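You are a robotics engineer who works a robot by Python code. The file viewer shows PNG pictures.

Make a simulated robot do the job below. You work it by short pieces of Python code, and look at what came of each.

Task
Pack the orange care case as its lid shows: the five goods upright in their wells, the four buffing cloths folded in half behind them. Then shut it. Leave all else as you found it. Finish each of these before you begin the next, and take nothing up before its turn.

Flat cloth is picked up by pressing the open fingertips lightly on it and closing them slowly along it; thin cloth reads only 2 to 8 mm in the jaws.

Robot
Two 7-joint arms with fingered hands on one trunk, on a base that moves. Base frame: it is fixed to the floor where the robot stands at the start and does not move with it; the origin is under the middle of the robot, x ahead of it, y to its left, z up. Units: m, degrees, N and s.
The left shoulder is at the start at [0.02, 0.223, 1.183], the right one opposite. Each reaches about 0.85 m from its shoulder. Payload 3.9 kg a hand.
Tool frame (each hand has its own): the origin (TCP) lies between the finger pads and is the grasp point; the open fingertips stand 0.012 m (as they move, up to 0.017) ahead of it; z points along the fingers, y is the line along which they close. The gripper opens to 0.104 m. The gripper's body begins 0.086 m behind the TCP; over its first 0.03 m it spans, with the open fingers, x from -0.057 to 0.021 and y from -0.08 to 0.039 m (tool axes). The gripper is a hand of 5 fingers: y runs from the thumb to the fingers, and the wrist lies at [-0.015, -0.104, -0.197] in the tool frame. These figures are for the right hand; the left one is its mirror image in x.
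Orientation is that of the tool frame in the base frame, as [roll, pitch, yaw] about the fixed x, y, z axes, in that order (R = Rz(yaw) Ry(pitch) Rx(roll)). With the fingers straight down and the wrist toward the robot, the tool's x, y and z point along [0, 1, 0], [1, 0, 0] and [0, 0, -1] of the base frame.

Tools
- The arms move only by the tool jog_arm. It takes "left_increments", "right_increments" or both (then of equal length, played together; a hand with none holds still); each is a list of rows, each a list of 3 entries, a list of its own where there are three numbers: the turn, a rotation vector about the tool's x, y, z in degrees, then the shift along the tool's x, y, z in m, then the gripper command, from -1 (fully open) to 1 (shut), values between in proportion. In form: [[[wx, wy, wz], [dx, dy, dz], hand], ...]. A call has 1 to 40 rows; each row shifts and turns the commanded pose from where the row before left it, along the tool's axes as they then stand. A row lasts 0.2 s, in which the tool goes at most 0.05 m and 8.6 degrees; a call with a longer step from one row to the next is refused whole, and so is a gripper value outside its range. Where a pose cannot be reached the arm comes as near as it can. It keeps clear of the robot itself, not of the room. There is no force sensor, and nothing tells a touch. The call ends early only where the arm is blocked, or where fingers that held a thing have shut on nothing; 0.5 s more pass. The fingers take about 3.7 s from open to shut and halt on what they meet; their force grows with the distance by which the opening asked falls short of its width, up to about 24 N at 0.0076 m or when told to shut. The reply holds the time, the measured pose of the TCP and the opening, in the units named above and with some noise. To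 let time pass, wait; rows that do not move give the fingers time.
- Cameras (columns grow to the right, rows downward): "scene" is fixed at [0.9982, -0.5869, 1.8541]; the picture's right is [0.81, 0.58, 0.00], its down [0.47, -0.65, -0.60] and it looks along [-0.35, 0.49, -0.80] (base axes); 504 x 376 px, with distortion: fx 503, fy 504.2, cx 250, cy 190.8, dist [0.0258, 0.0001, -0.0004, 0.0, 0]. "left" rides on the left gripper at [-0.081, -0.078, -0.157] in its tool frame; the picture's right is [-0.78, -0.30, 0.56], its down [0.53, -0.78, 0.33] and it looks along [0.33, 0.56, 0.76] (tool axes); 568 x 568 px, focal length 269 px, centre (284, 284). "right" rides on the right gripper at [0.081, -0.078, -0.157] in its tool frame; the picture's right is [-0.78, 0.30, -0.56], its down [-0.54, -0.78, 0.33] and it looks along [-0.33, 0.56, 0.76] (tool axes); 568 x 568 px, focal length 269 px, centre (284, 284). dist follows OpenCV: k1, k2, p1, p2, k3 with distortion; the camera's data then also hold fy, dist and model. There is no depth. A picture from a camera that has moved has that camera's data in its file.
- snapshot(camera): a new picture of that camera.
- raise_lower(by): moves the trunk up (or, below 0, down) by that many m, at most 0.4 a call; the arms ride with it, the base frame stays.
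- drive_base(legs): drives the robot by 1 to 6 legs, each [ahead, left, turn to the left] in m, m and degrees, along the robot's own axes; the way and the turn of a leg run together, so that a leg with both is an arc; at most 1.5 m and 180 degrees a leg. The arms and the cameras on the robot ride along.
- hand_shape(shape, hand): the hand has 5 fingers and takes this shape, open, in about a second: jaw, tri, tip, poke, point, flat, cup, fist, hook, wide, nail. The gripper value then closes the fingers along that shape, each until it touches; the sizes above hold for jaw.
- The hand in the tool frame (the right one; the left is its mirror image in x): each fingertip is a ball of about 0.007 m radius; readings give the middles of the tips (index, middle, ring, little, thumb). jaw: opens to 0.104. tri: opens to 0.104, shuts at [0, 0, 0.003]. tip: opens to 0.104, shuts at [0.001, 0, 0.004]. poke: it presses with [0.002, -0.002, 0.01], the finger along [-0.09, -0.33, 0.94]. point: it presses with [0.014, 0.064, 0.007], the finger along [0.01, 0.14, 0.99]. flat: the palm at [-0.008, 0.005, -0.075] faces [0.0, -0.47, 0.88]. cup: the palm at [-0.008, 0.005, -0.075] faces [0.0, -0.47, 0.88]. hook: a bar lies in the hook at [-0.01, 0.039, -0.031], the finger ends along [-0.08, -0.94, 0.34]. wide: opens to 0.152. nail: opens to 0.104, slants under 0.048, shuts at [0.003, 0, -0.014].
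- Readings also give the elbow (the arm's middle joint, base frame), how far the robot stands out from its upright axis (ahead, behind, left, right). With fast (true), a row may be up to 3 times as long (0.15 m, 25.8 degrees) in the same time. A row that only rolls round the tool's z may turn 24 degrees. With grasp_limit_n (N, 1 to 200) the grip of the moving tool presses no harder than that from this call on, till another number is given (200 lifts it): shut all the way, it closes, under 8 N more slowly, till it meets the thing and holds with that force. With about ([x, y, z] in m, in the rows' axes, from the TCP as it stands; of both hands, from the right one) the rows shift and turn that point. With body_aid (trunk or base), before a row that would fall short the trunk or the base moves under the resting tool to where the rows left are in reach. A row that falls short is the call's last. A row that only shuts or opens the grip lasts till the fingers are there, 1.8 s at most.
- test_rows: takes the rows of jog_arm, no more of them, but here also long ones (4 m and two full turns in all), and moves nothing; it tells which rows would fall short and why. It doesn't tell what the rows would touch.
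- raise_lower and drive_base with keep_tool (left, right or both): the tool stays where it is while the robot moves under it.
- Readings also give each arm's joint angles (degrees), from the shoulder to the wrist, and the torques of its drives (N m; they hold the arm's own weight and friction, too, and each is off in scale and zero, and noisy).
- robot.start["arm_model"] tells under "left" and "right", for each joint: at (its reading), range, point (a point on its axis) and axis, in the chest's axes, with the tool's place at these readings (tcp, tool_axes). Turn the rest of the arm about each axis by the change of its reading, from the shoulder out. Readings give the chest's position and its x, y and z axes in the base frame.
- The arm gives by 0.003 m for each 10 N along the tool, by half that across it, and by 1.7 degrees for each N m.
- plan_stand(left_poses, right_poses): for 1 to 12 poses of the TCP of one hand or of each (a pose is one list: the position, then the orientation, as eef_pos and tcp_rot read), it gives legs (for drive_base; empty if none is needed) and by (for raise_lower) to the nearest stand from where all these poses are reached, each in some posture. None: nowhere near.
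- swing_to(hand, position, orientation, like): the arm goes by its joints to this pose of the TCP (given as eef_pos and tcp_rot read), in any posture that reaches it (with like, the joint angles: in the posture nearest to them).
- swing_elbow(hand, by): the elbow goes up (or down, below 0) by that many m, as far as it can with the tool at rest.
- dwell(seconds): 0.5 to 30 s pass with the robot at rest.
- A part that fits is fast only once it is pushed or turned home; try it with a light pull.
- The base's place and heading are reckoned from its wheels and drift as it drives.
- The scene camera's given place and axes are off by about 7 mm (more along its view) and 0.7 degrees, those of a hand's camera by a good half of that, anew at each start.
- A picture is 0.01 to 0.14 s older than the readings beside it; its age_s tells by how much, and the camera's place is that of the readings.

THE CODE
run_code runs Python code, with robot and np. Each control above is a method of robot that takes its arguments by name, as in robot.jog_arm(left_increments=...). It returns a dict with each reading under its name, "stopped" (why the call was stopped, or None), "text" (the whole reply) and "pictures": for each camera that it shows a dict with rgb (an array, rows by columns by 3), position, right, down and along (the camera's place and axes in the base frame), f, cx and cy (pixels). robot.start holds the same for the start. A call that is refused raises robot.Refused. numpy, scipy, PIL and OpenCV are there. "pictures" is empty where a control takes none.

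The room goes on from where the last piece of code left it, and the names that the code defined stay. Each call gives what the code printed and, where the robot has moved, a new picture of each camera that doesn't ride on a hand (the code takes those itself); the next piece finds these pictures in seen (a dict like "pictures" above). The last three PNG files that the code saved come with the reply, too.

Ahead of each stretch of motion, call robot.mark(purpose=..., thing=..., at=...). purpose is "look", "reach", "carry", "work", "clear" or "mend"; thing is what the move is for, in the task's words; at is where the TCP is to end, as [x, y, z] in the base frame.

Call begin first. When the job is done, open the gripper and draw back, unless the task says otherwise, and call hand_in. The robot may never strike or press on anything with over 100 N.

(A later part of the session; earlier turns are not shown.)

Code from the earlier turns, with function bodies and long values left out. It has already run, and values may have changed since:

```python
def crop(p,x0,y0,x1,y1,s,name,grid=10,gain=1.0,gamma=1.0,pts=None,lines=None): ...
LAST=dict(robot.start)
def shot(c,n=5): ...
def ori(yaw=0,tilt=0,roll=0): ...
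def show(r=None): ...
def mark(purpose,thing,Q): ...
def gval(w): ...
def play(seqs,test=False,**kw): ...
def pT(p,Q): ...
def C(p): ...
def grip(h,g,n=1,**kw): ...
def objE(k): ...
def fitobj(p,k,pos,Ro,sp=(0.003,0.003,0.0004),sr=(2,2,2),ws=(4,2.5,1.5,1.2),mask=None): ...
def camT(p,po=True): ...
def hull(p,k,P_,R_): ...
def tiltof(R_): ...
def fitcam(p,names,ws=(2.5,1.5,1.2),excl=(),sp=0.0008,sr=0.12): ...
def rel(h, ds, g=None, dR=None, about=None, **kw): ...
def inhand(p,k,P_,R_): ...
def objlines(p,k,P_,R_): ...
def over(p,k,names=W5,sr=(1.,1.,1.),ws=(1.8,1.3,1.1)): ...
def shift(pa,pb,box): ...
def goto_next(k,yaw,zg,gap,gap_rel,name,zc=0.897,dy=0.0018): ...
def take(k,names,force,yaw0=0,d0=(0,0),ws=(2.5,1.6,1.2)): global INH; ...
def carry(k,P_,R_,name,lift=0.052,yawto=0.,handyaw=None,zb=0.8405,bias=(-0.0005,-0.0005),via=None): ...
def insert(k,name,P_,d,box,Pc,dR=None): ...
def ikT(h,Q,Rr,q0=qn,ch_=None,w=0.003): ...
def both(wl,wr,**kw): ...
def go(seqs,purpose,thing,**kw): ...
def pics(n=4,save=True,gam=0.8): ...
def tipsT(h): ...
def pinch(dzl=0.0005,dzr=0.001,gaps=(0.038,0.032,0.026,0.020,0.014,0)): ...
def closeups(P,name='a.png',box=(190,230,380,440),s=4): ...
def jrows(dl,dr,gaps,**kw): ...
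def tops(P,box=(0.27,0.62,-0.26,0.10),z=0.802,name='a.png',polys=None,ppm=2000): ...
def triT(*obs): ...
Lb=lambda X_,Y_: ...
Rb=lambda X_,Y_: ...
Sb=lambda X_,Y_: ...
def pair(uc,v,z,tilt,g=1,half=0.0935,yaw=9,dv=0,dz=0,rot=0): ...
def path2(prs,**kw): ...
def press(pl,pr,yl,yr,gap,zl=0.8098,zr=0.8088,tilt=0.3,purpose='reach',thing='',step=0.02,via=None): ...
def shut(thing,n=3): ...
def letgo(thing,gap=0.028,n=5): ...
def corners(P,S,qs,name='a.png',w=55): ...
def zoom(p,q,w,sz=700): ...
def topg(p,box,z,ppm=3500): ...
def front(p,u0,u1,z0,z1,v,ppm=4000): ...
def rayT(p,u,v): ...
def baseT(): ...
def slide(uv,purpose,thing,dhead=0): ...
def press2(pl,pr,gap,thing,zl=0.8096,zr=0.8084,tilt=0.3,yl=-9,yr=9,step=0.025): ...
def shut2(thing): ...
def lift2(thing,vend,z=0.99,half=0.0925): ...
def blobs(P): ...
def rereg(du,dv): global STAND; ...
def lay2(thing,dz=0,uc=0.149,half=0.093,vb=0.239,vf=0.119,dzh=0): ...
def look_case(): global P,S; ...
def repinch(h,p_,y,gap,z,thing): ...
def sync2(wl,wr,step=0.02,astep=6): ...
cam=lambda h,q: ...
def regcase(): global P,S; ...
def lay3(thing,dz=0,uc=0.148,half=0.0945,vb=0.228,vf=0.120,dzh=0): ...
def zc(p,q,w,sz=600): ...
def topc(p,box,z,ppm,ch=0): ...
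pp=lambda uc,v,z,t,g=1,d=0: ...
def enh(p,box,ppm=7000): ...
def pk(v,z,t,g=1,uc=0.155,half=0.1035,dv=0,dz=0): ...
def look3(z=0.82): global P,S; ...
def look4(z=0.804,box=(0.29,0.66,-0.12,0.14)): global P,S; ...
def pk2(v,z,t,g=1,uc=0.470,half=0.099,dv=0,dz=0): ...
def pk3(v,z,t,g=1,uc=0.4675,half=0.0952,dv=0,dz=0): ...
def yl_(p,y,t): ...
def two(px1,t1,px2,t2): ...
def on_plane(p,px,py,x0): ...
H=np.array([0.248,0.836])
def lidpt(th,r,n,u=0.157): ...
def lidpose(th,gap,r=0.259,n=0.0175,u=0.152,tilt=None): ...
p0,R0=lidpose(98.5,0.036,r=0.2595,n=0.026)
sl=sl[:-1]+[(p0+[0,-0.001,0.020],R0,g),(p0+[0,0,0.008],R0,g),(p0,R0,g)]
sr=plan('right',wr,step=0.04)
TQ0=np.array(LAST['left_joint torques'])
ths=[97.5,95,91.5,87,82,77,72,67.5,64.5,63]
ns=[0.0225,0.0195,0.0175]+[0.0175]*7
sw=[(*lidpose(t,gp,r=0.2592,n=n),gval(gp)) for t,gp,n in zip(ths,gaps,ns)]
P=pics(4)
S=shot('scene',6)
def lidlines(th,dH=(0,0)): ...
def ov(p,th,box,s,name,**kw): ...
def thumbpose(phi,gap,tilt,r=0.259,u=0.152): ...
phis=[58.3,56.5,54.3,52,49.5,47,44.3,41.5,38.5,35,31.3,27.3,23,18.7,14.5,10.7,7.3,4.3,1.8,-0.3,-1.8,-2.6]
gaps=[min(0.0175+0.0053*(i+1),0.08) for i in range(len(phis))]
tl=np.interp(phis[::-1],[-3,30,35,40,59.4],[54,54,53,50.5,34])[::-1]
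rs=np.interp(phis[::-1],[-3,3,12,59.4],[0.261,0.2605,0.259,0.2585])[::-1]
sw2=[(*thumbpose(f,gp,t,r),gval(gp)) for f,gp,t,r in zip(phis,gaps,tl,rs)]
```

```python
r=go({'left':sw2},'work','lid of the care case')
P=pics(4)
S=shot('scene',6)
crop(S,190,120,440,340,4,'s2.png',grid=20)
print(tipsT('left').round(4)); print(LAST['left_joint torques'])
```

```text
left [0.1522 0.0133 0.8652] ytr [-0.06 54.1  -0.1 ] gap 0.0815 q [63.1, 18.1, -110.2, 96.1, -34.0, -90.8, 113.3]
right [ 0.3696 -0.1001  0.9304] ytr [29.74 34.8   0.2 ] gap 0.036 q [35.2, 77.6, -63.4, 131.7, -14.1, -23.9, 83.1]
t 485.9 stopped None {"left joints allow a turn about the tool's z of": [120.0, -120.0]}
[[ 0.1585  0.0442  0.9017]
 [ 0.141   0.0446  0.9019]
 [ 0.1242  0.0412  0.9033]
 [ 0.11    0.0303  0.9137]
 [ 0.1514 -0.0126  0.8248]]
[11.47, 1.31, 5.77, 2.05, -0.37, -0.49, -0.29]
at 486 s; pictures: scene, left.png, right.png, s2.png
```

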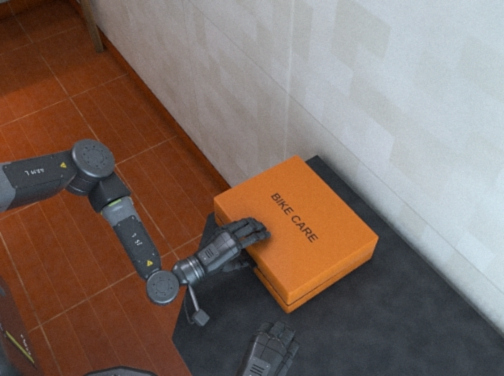

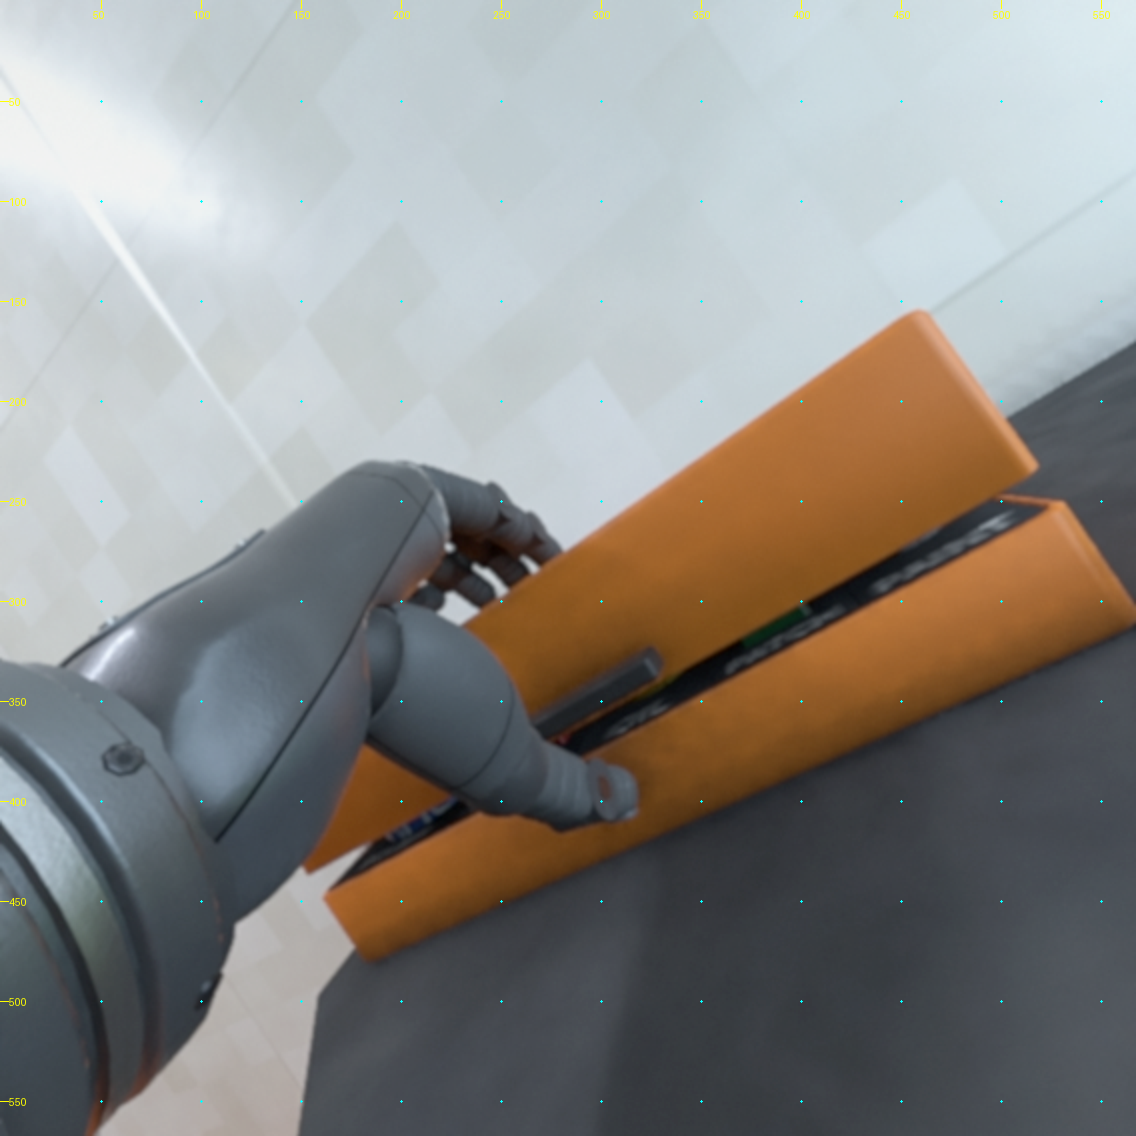

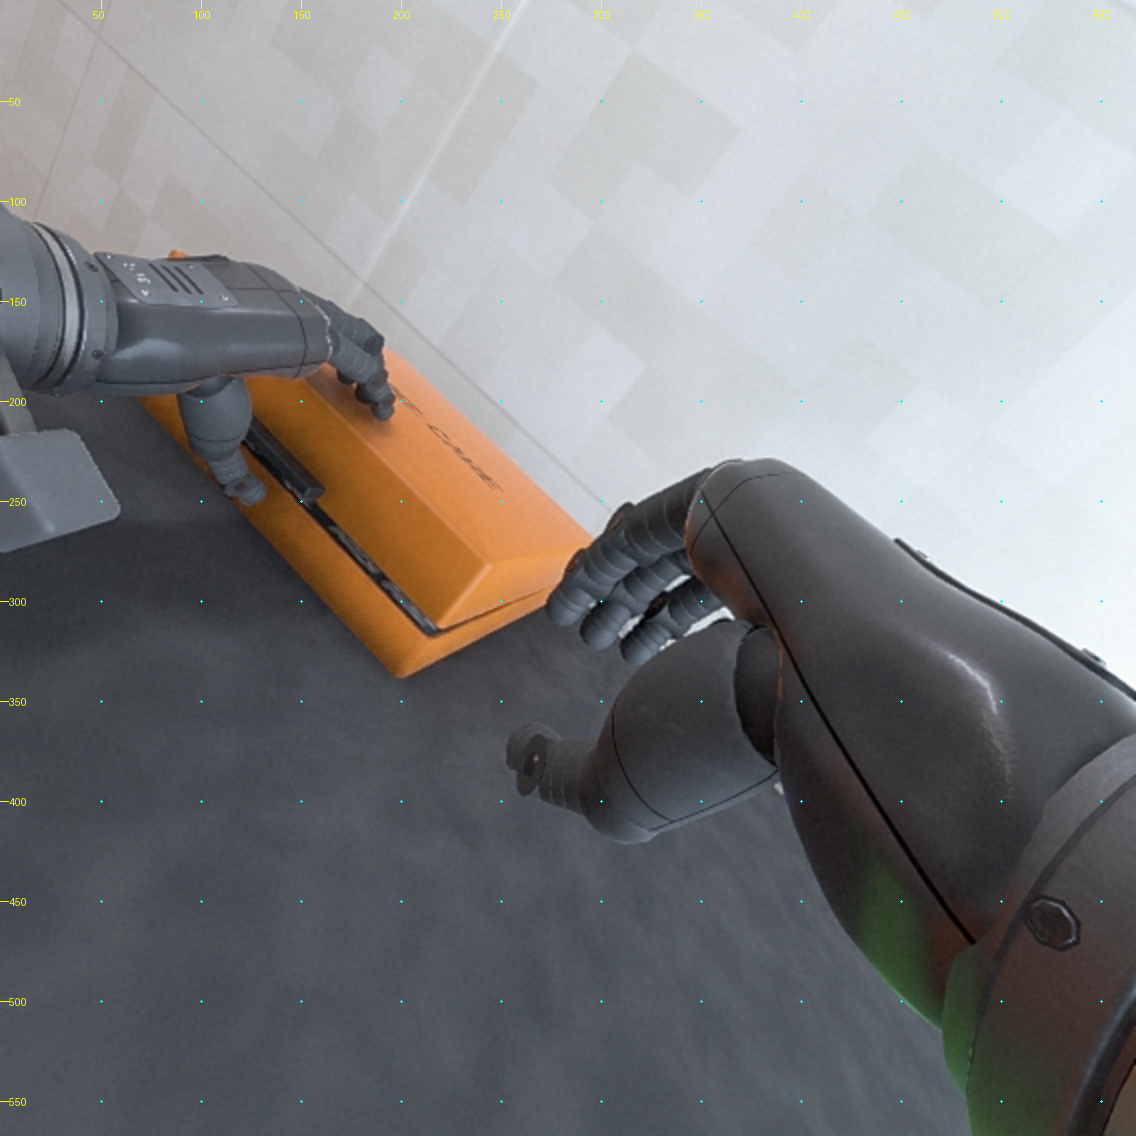

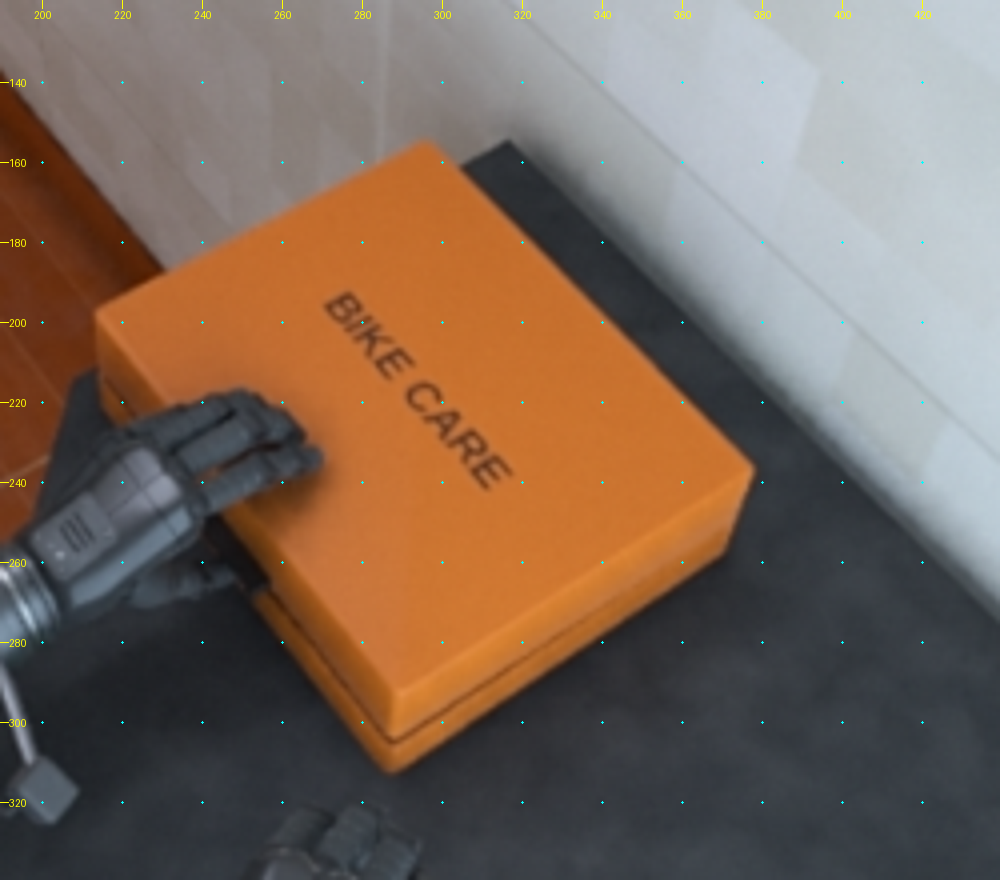

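```python
Pr=shot('right',10); Pl=shot('left',10)
crop(Pr,70,160,230,320,7,'r2.png',grid=20,gamma=0.6)
crop(Pl,220,280,380,440,7,'l2.png',grid=20,gamma=0.6)
def hit(p,x,y,ax,val):
    o,d=rayT(p,x,y); return o+d*(val-o[ax])/d[ax]
for nm,(x,y) in [('lid top R',(459,155)),('lid rim R',(518,233)),('case rim R',(531,251)),('lid rim L',(153,436)),('case rim L',(162,449)),('case bot L',(184,481))]:
    print(nm,hit(Pl,x,y,1,-0.002).round(4))
ov(Pl,2.2,(130,130,568,500),2,'l3.png')
```

```text
lid top R [ 0.2939 -0.002   0.8963]
lid rim R [ 0.2959 -0.002   0.8479]
case rim R [ 0.2961 -0.002   0.8369]
lid rim L [ 0.0027 -0.002   0.8476]
case rim L [ 0.003  -0.002   0.8341]
case bot L [ 0.0034 -0.002   0.8009]
at 486 s; pictures: r2.png, l2.png, l3.png
```

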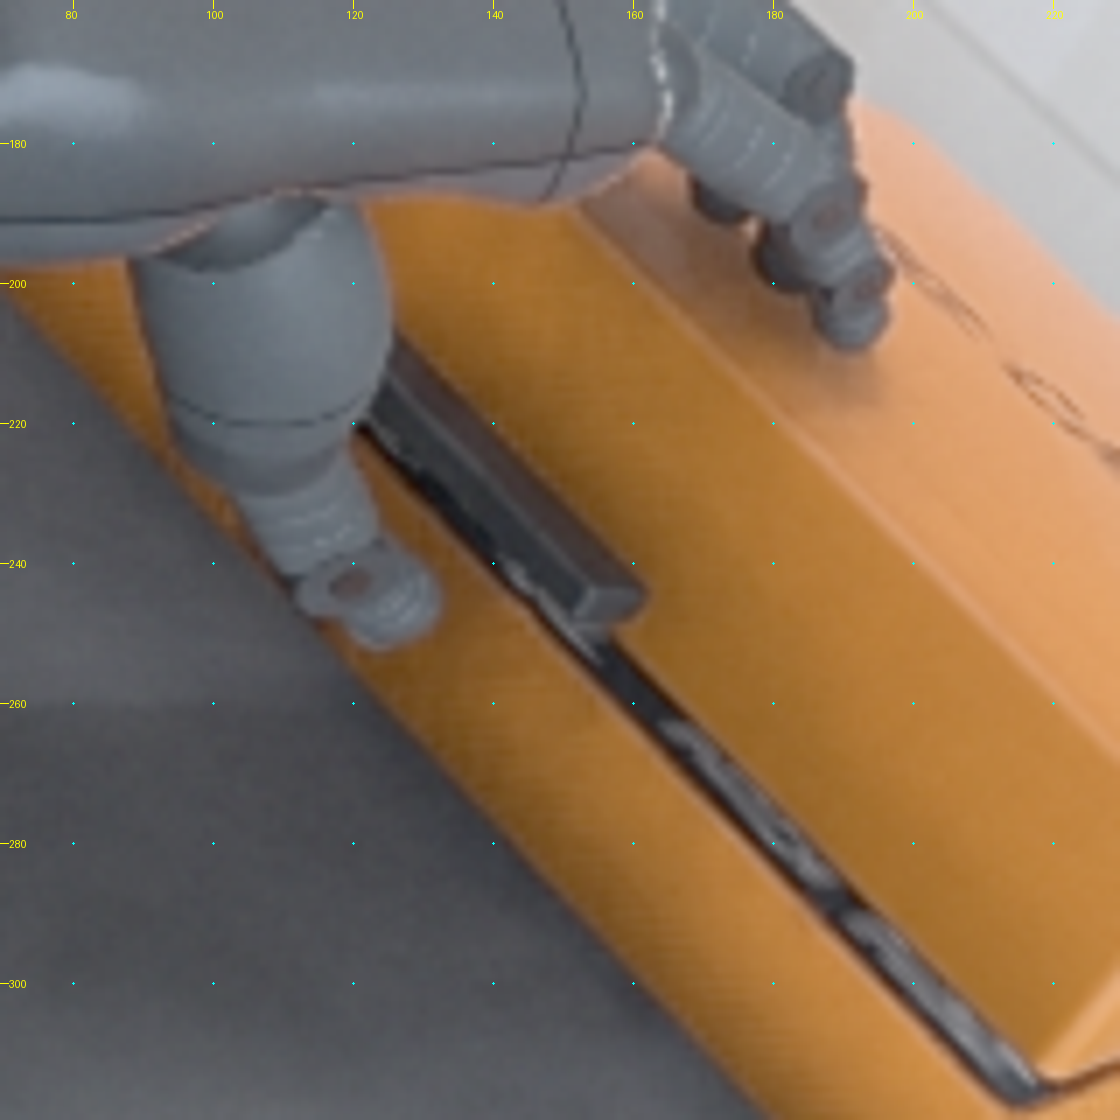

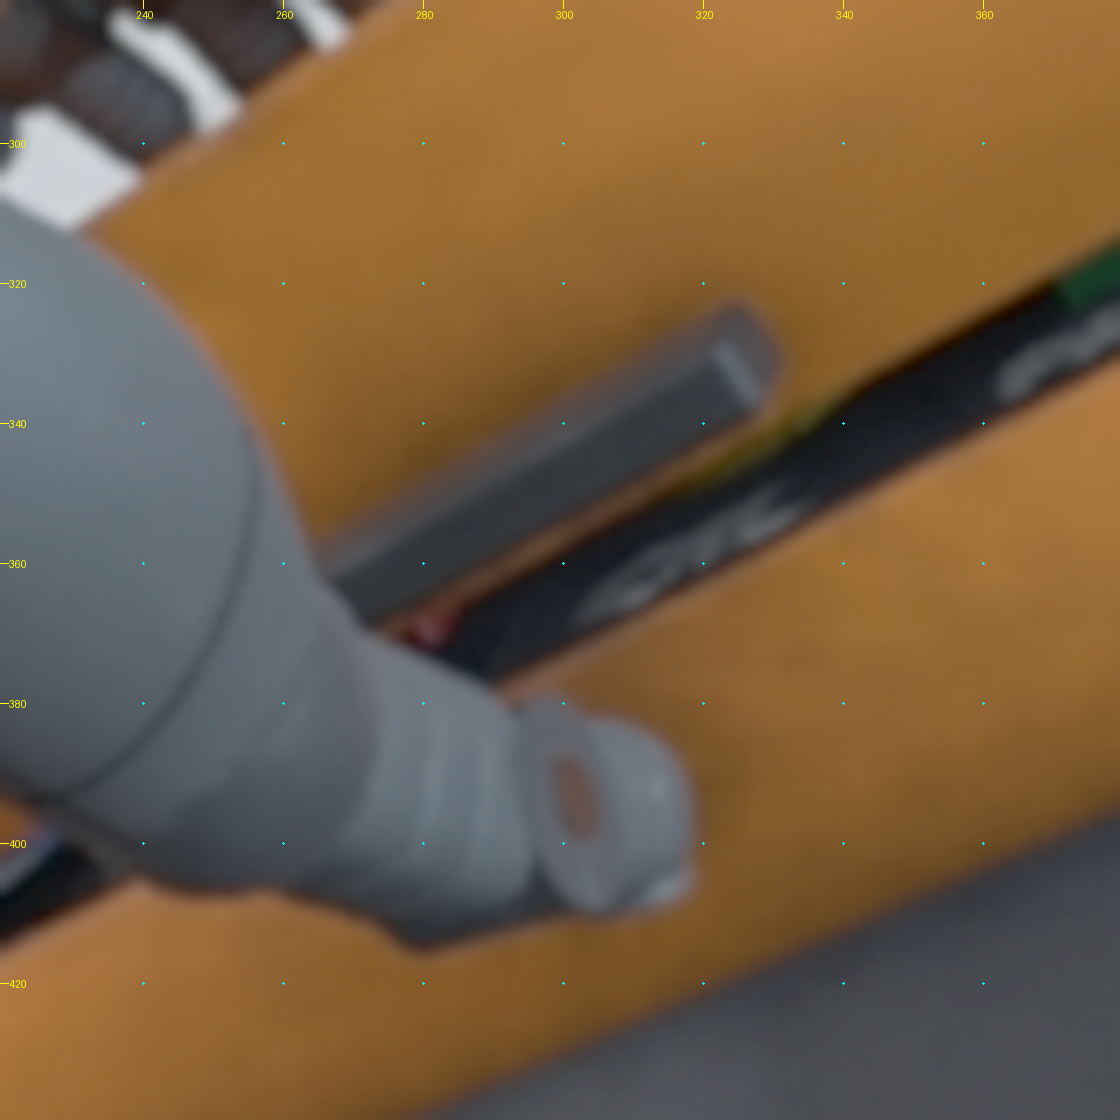

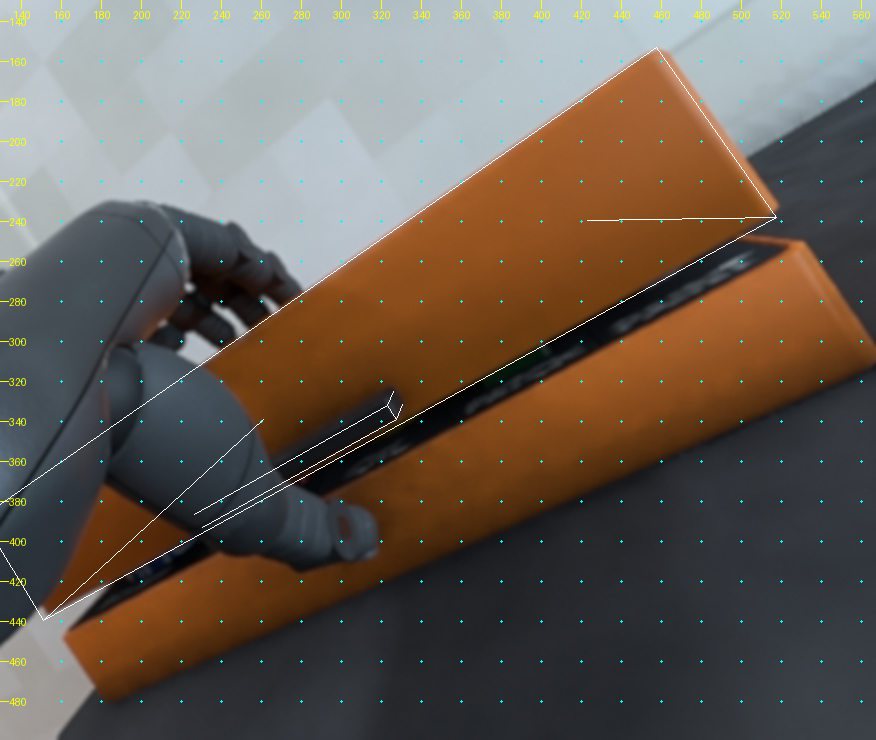

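```python
def fpose(v,z,tilt,u=0.156,gap=0.08):
    Rm=ori(0,tilt); return np.array([u,v,z])-Rm@np.array([0,0.007+gap/2,0.004]),Rm,gval(gap)
rows=[(0.042,0.9035,51,0.152),(0.039,0.905,45,0.153),(0.035,0.9065,38,0.154),(0.031,0.9075,31,0.155),(0.028,0.9075,24,0.156),(0.027,0.906,19.5,0.156),(0.0265,0.9025,18,0.156),(0.0262,0.899,18,0.156),(0.026,0.8955,18,0.156),(0.026,0.892,18,0.156),(0.026,0.889,18,0.156),(0.026,0.8865,18,0.156)]
pr=[fpose(v,z,t,u) for v,z,t,u in rows]
for a in pr: print(a[0].round(3),'thumb',(a[0]+a[1]@np.array([0,-0.0485,0.003])).round(3))
r=go({'left':pr},'work','lid of the care case',grasp_limit_n=200)
P=pics(4)
print(tipsT('left').round(4)); print(LAST['left_joint torques'],'cmd',pr[-1][0])
```

```text
[0.152 0.009 0.869] thumb [ 0.152 -0.019  0.83 ]
[0.153 0.003 0.875] thumb [ 0.153 -0.029  0.838]
[ 0.154 -0.004  0.881] thumb [ 0.154 -0.041  0.848]
[ 0.155 -0.011  0.887] thumb [ 0.155 -0.051  0.859]
[ 0.156 -0.017  0.892] thumb [ 0.156 -0.06   0.87 ]
[ 0.156 -0.019  0.894] thumb [ 0.156 -0.063  0.875]
[ 0.156 -0.019  0.892] thumb [ 0.156 -0.065  0.874]
[ 0.156 -0.02   0.888] thumb [ 0.156 -0.065  0.87 ]
[ 0.156 -0.02   0.885] thumb [ 0.156 -0.065  0.867]
[ 0.156 -0.02   0.881] thumb [ 0.156 -0.065  0.863]
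[ 0.156 -0.02   0.878] thumb [ 0.156 -0.065  0.86 ]
[ 0.156 -0.02   0.876] thumb [ 0.156 -0.065  0.858]
left [ 0.1565 -0.0205  0.8826] ytr [-0.06 19.3   0.1 ] gap 0.0812 q [70.7, 22.3, -94.8, 108.6, 10.9, -85.9, 93.9]
right [ 0.3695 -0.1014  0.9309] ytr [29.84 34.8   0.1 ] gap 0.036 q [35.1, 77.5, -63.3, 131.7, -14.3, -23.9, 83.2]
t 488.9 stopped None {"left joints allow a turn about the tool's z of": [80.0, -90.0]}
[[ 0.1627  0.0258  0.8942]
 [ 0.1455  0.0267  0.8949]
 [ 0.1286  0.0243  0.8981]
 [ 0.1144  0.0213  0.9128]
 [ 0.1555 -0.0648  0.8642]]
[8.6, 1.27, 3.5, 0.26, 0.65, 0.07, -0.32] cmd [ 0.156  -0.0199  0.8758]
at 489 s; pictures: scene, left.png, right.png
```

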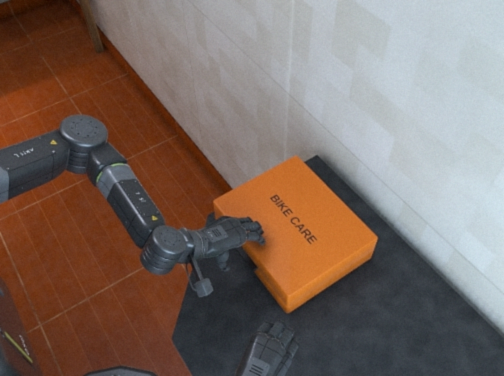

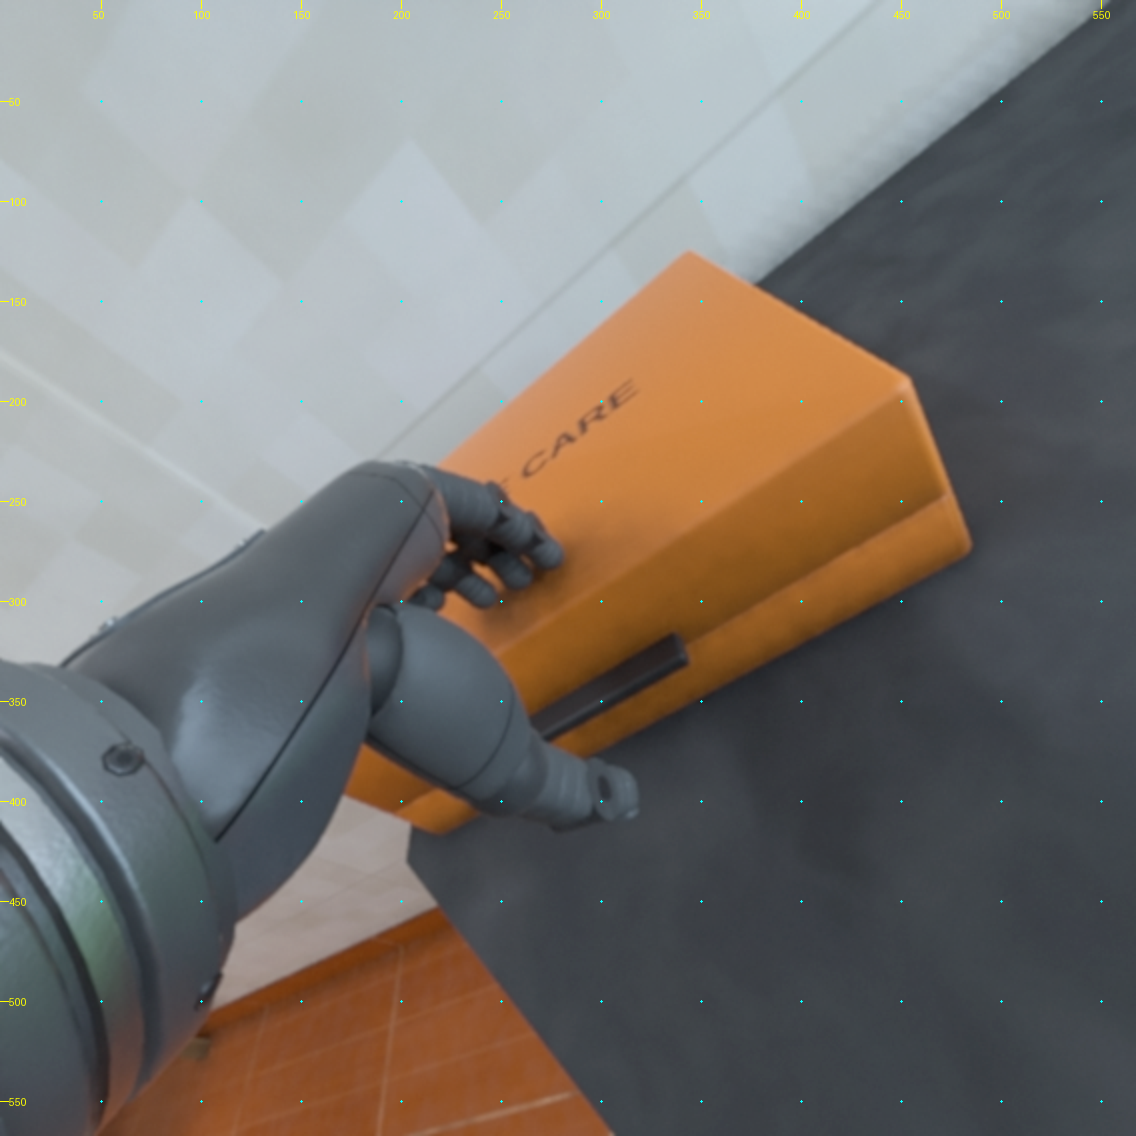

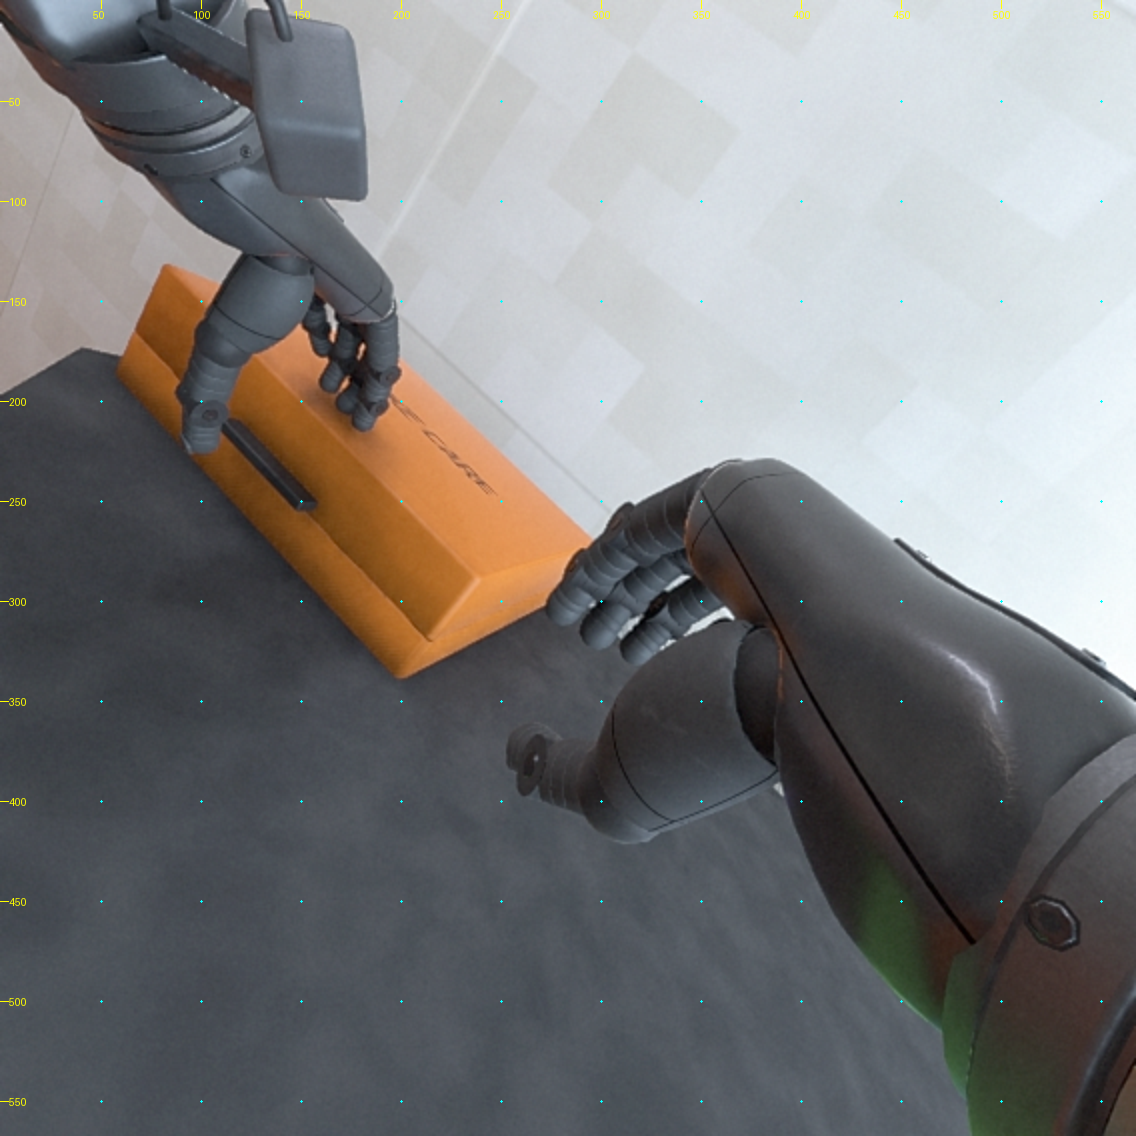

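```python
up=[fpose(0.026,0.893,18),fpose(0.025,0.904,18),fpose(0.020,0.920,19),fpose(0.013,0.932,20)]
r=go({'left':up},'clear','lid of the care case')
P=pics(6,save=False)
crop(P['left'],180,100,540,420,3,'l2.png',grid=50,gamma=0.8)
crop(P['right'],40,110,320,360,4,'r2.png',grid=50,gamma=0.8)
print(tipsT('left').round(4))
```

```text
left [ 0.1549 -0.0313  0.9125] ytr [-0.06 18.5   0.1 ] gap 0.0801 q [73.8, 23.1, -92.9, 113.5, 15.2, -90.1, 93.0]
right [ 0.3696 -0.0998  0.9305] ytr [29.74 34.7   0.2 ] gap 0.036 q [35.4, 77.7, -63.4, 131.9, -13.9, -24.0, 83.0]
t 490.3 stopped None {"left joints allow a turn about the tool's z of": [80.0, -80.0]}
[[ 0.161   0.0152  0.9235]
 [ 0.1441  0.0144  0.9232]
 [ 0.1269  0.0137  0.9274]
 [ 0.1127  0.0109  0.9422]
 [ 0.1539 -0.0758  0.8947]]
at 490 s; pictures: scene, l2.png, r2.png
```

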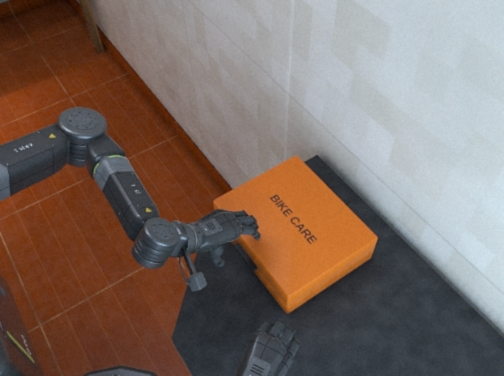

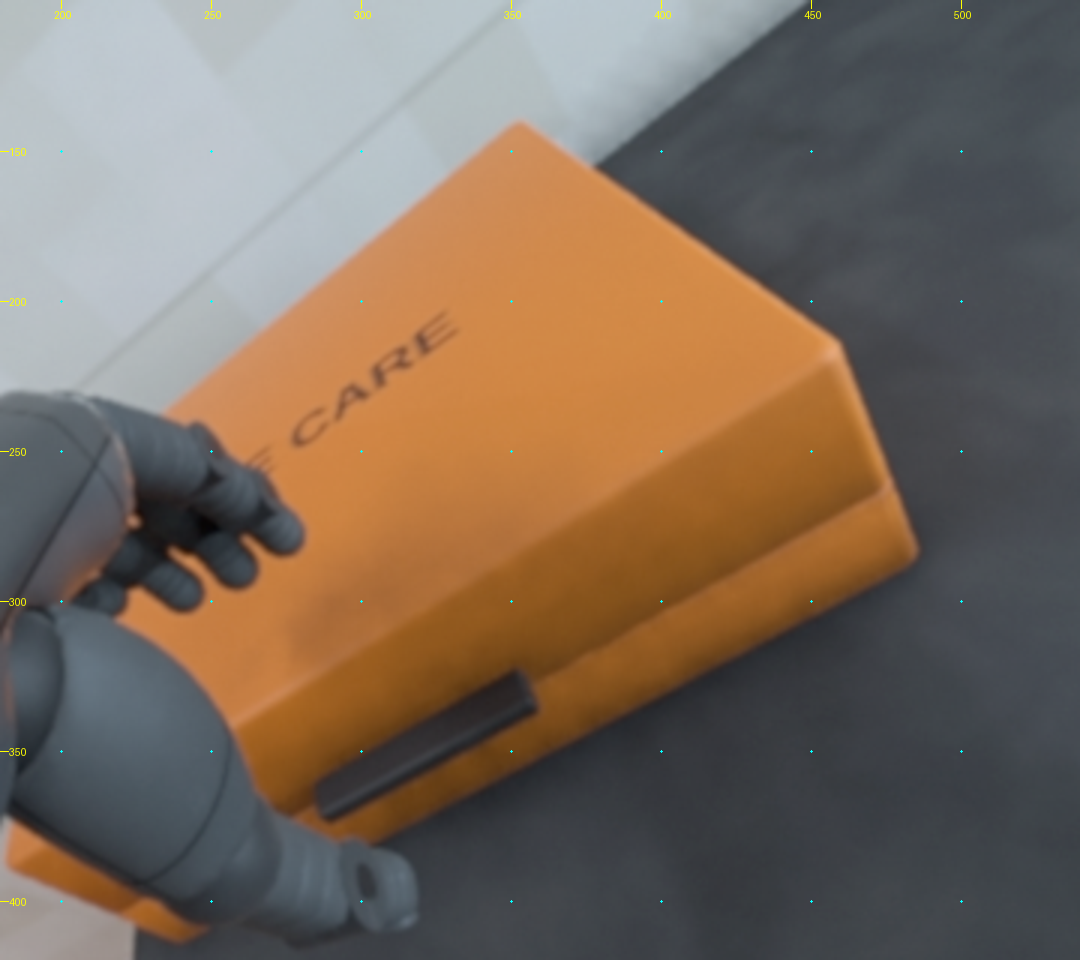

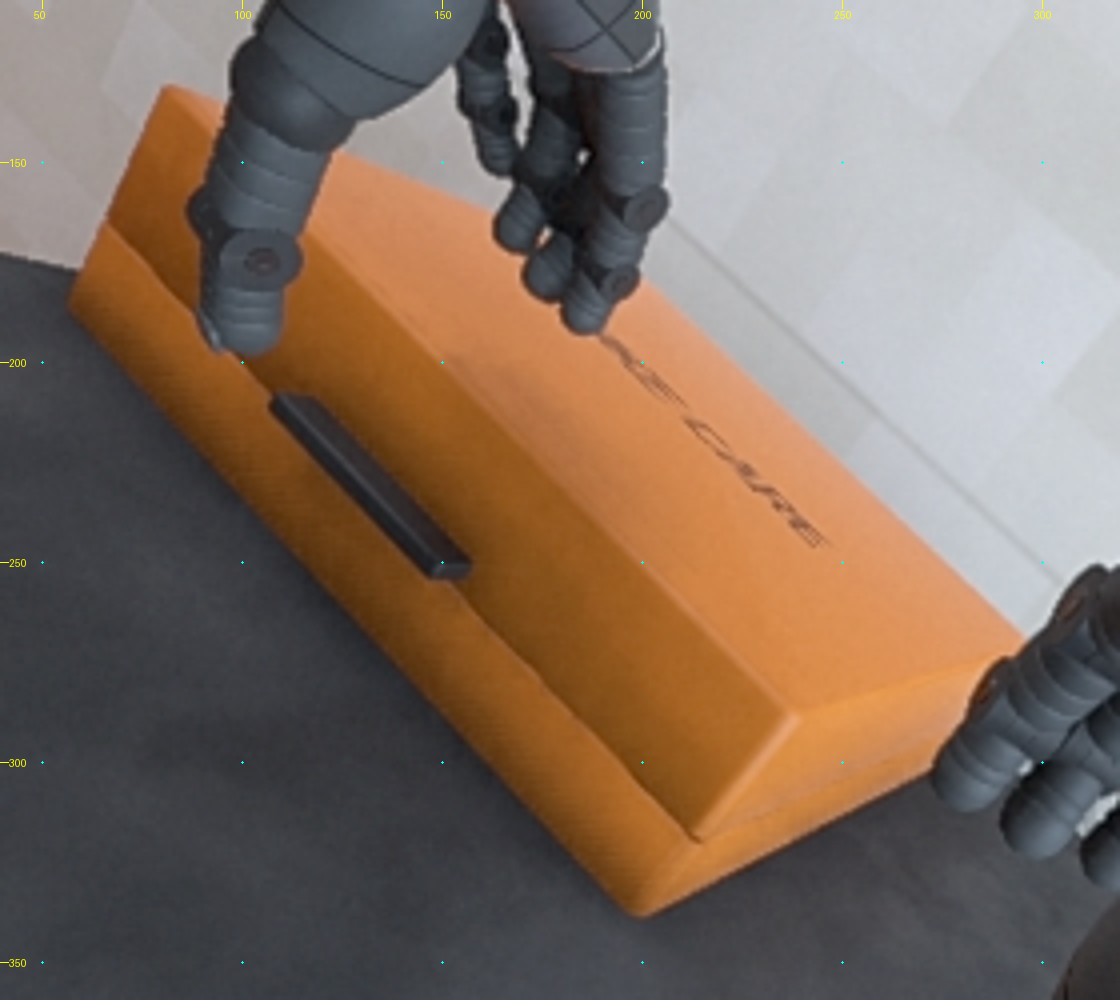

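```python
wl=[(np.array([0.115,-0.085,0.96]),ori(-5,24),-0.9),(np.array([0.04,-0.14,1.0]),ori(-12,30),-1)]
wr=[(np.array([0.39,-0.115,0.96]),ori(29,34),-0.4),(np.array([0.42,-0.13,1.0]),ori(28,33),-1)]
seq=both(wl,wr,step=0.02)
print(len(seq['left'])); t=play(seq,test=True); print(t)
if 'every row' in t:
    mark('clear','care case',seq['left'][-1][0]); r=play(seq); show()
    P=pics(5)
    S=shot('scene',6); crop(S,0,0,504,376,2,'scene.png',grid=50)
```

```text
12
left hand would fall short: row 9, 10, 11, 12 (row 9: joint 4 at its end (1 is at the shoulder); short by 0.012 m and 1.0 degrees; the last pose is in reach with the trunk moved by -0.25 m; with body_aid the robot looks for a place from which the rows are in reach)
left fingertips at the last pose, as now bent (base frame): [[0.509, -0.194, 1.019], [0.495, -0.185, 1.019], [0.479, -0.178, 1.022], [0.463, -0.175, 1.036], [0.461, -0.261, 0.972]]
right fingertips at the last pose, as now bent (base frame): [[0.834, -0.324, 1.01], [0.851, -0.321, 1.01], [0.868, -0.32, 1.014], [0.883, -0.323, 1.024], [0.846, -0.365, 0.983]]
at 490 s; pictures: scene
```

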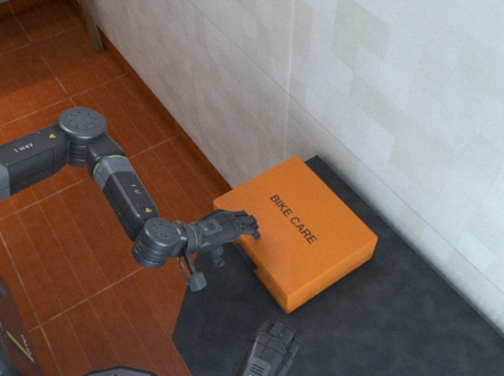

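```python
ok=False
for pe,ye,te in [((0.06,-0.115,1.02),-10,18),((0.08,-0.10,1.03),-8,18),((0.10,-0.09,1.03),-6,16)]:
    wl=[(np.array([0.125,-0.07,0.965]),ori(-3,19),-0.9),(np.array(pe),ori(ye,te),-1)]
    seq=both(wl,wr,step=0.02); t=play(seq,test=True); print(pe,len(seq['left']),t[:140])
    if 'every row' in t: ok=True; break
if ok:
    mark('clear','care case',seq['left'][-1][0]); r=play(seq); show()
    P=pics(5)
    S=shot('scene',6); crop(S,0,0,504,376,2,'scene.png',grid=50)
```

```text
(0.06, -0.115, 1.02) 11 every row is in reach
left fingertips at the last pose, as now bent (base frame): [[0.537, -0.173, 1.03], [0.522, -0.165, 1.03], [0.507, -0.
left [ 0.0593 -0.1149  1.0188] ytr [-9.76 18.3   0.1 ] gap 0.1015 q [82.9, 48.2, -83.4, 143.1, 31.3, -88.7, 83.3]
right [ 0.4203 -0.1297  0.9991] ytr [28.14 33.1  -0.1 ] gap 0.098 q [37.8, 96.2, -57.8, 139.1, -3.5, -17.0, 85.8]
t 493.6 stopped None {"left joints allow a turn about the tool's z of": [260.0, -80.0], "right joints allow a turn about the tool's z of": [10.0, -250.0]}
at 494 s; pictures: scene, left.png, right.png, scene.png
```

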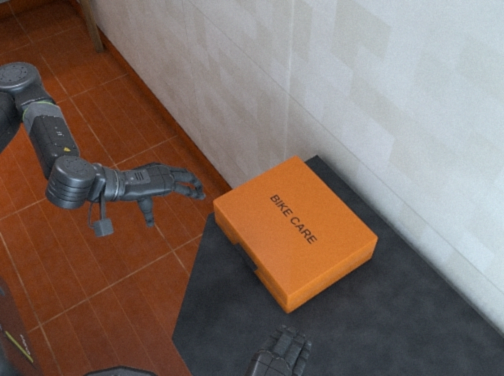

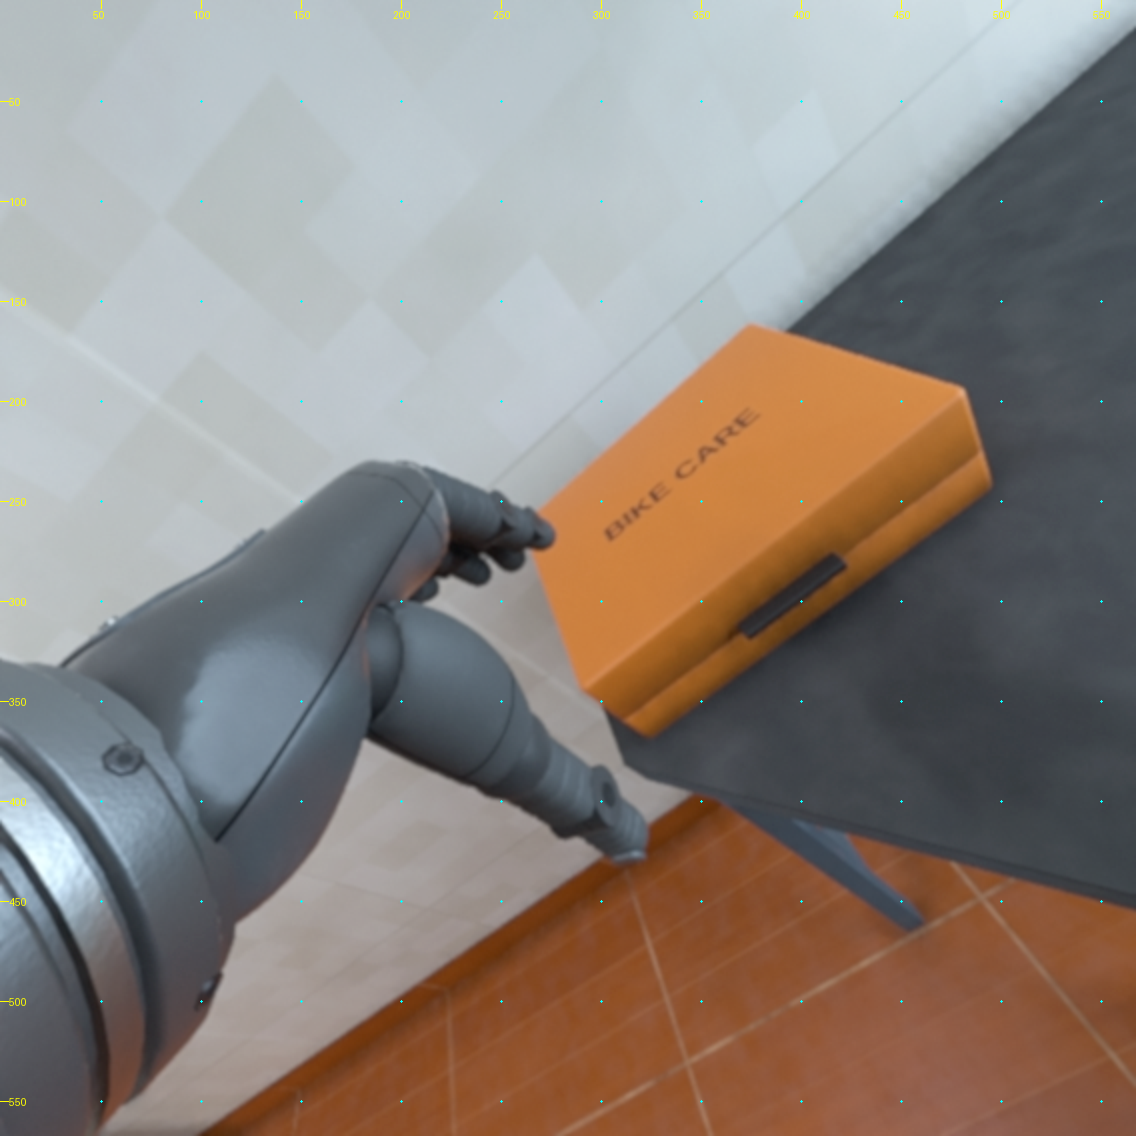

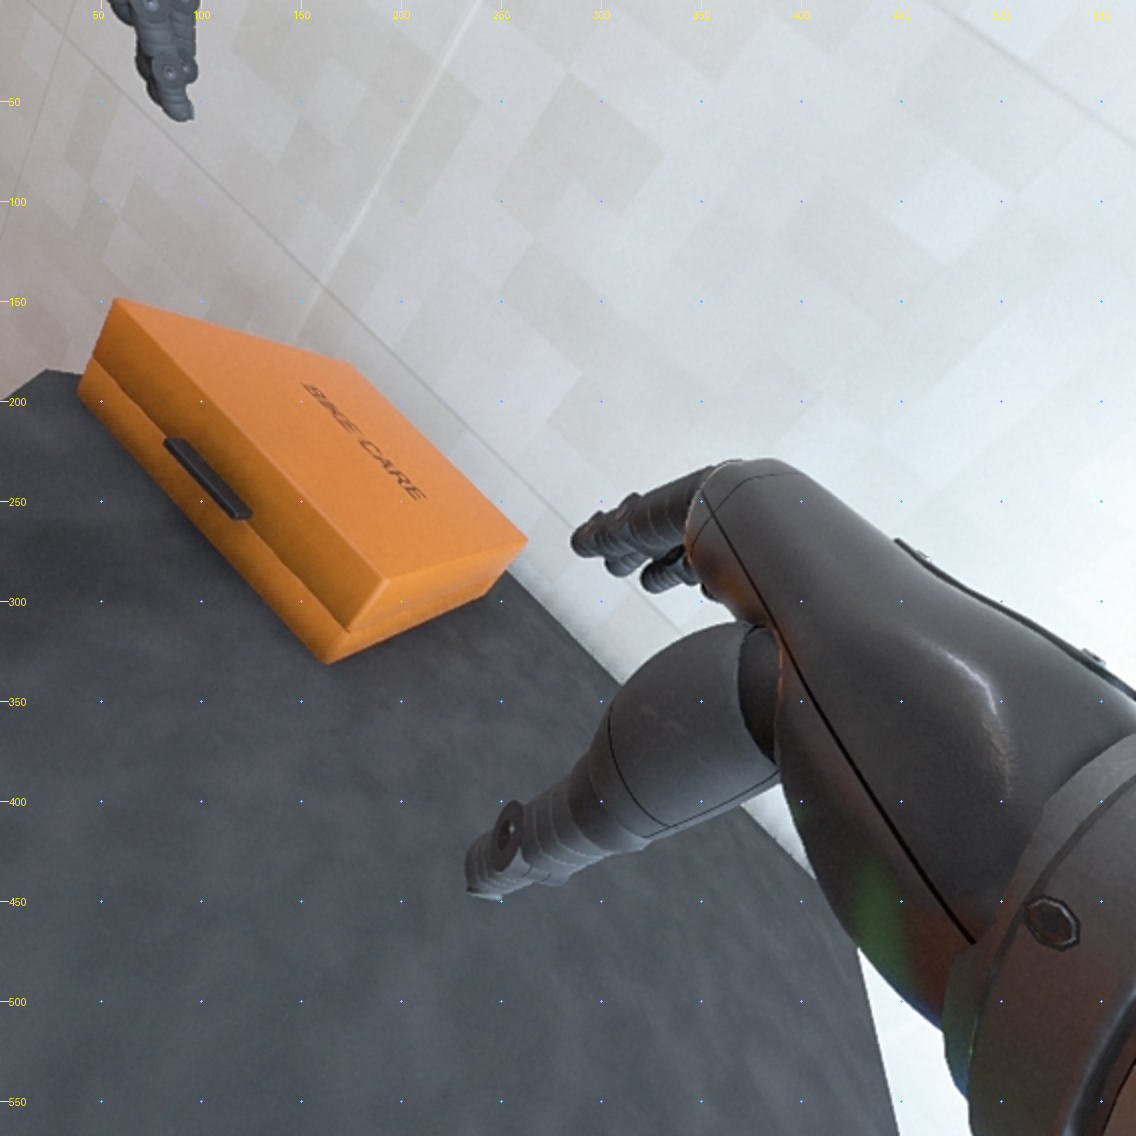

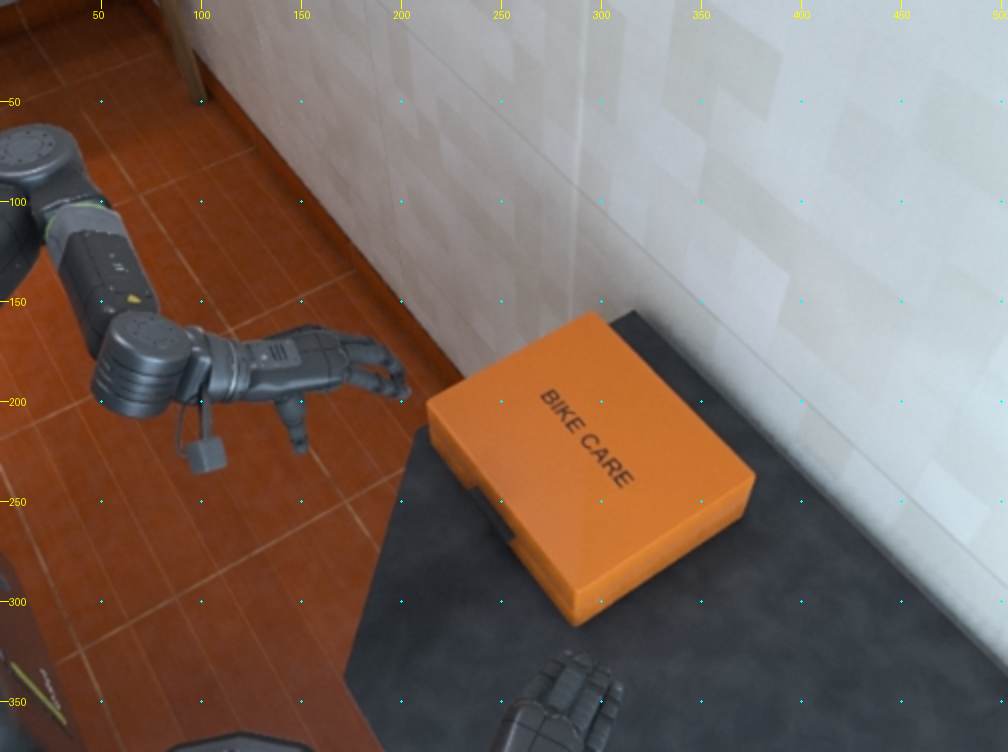

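Request:
hand_in()

```text
Handed in.
```

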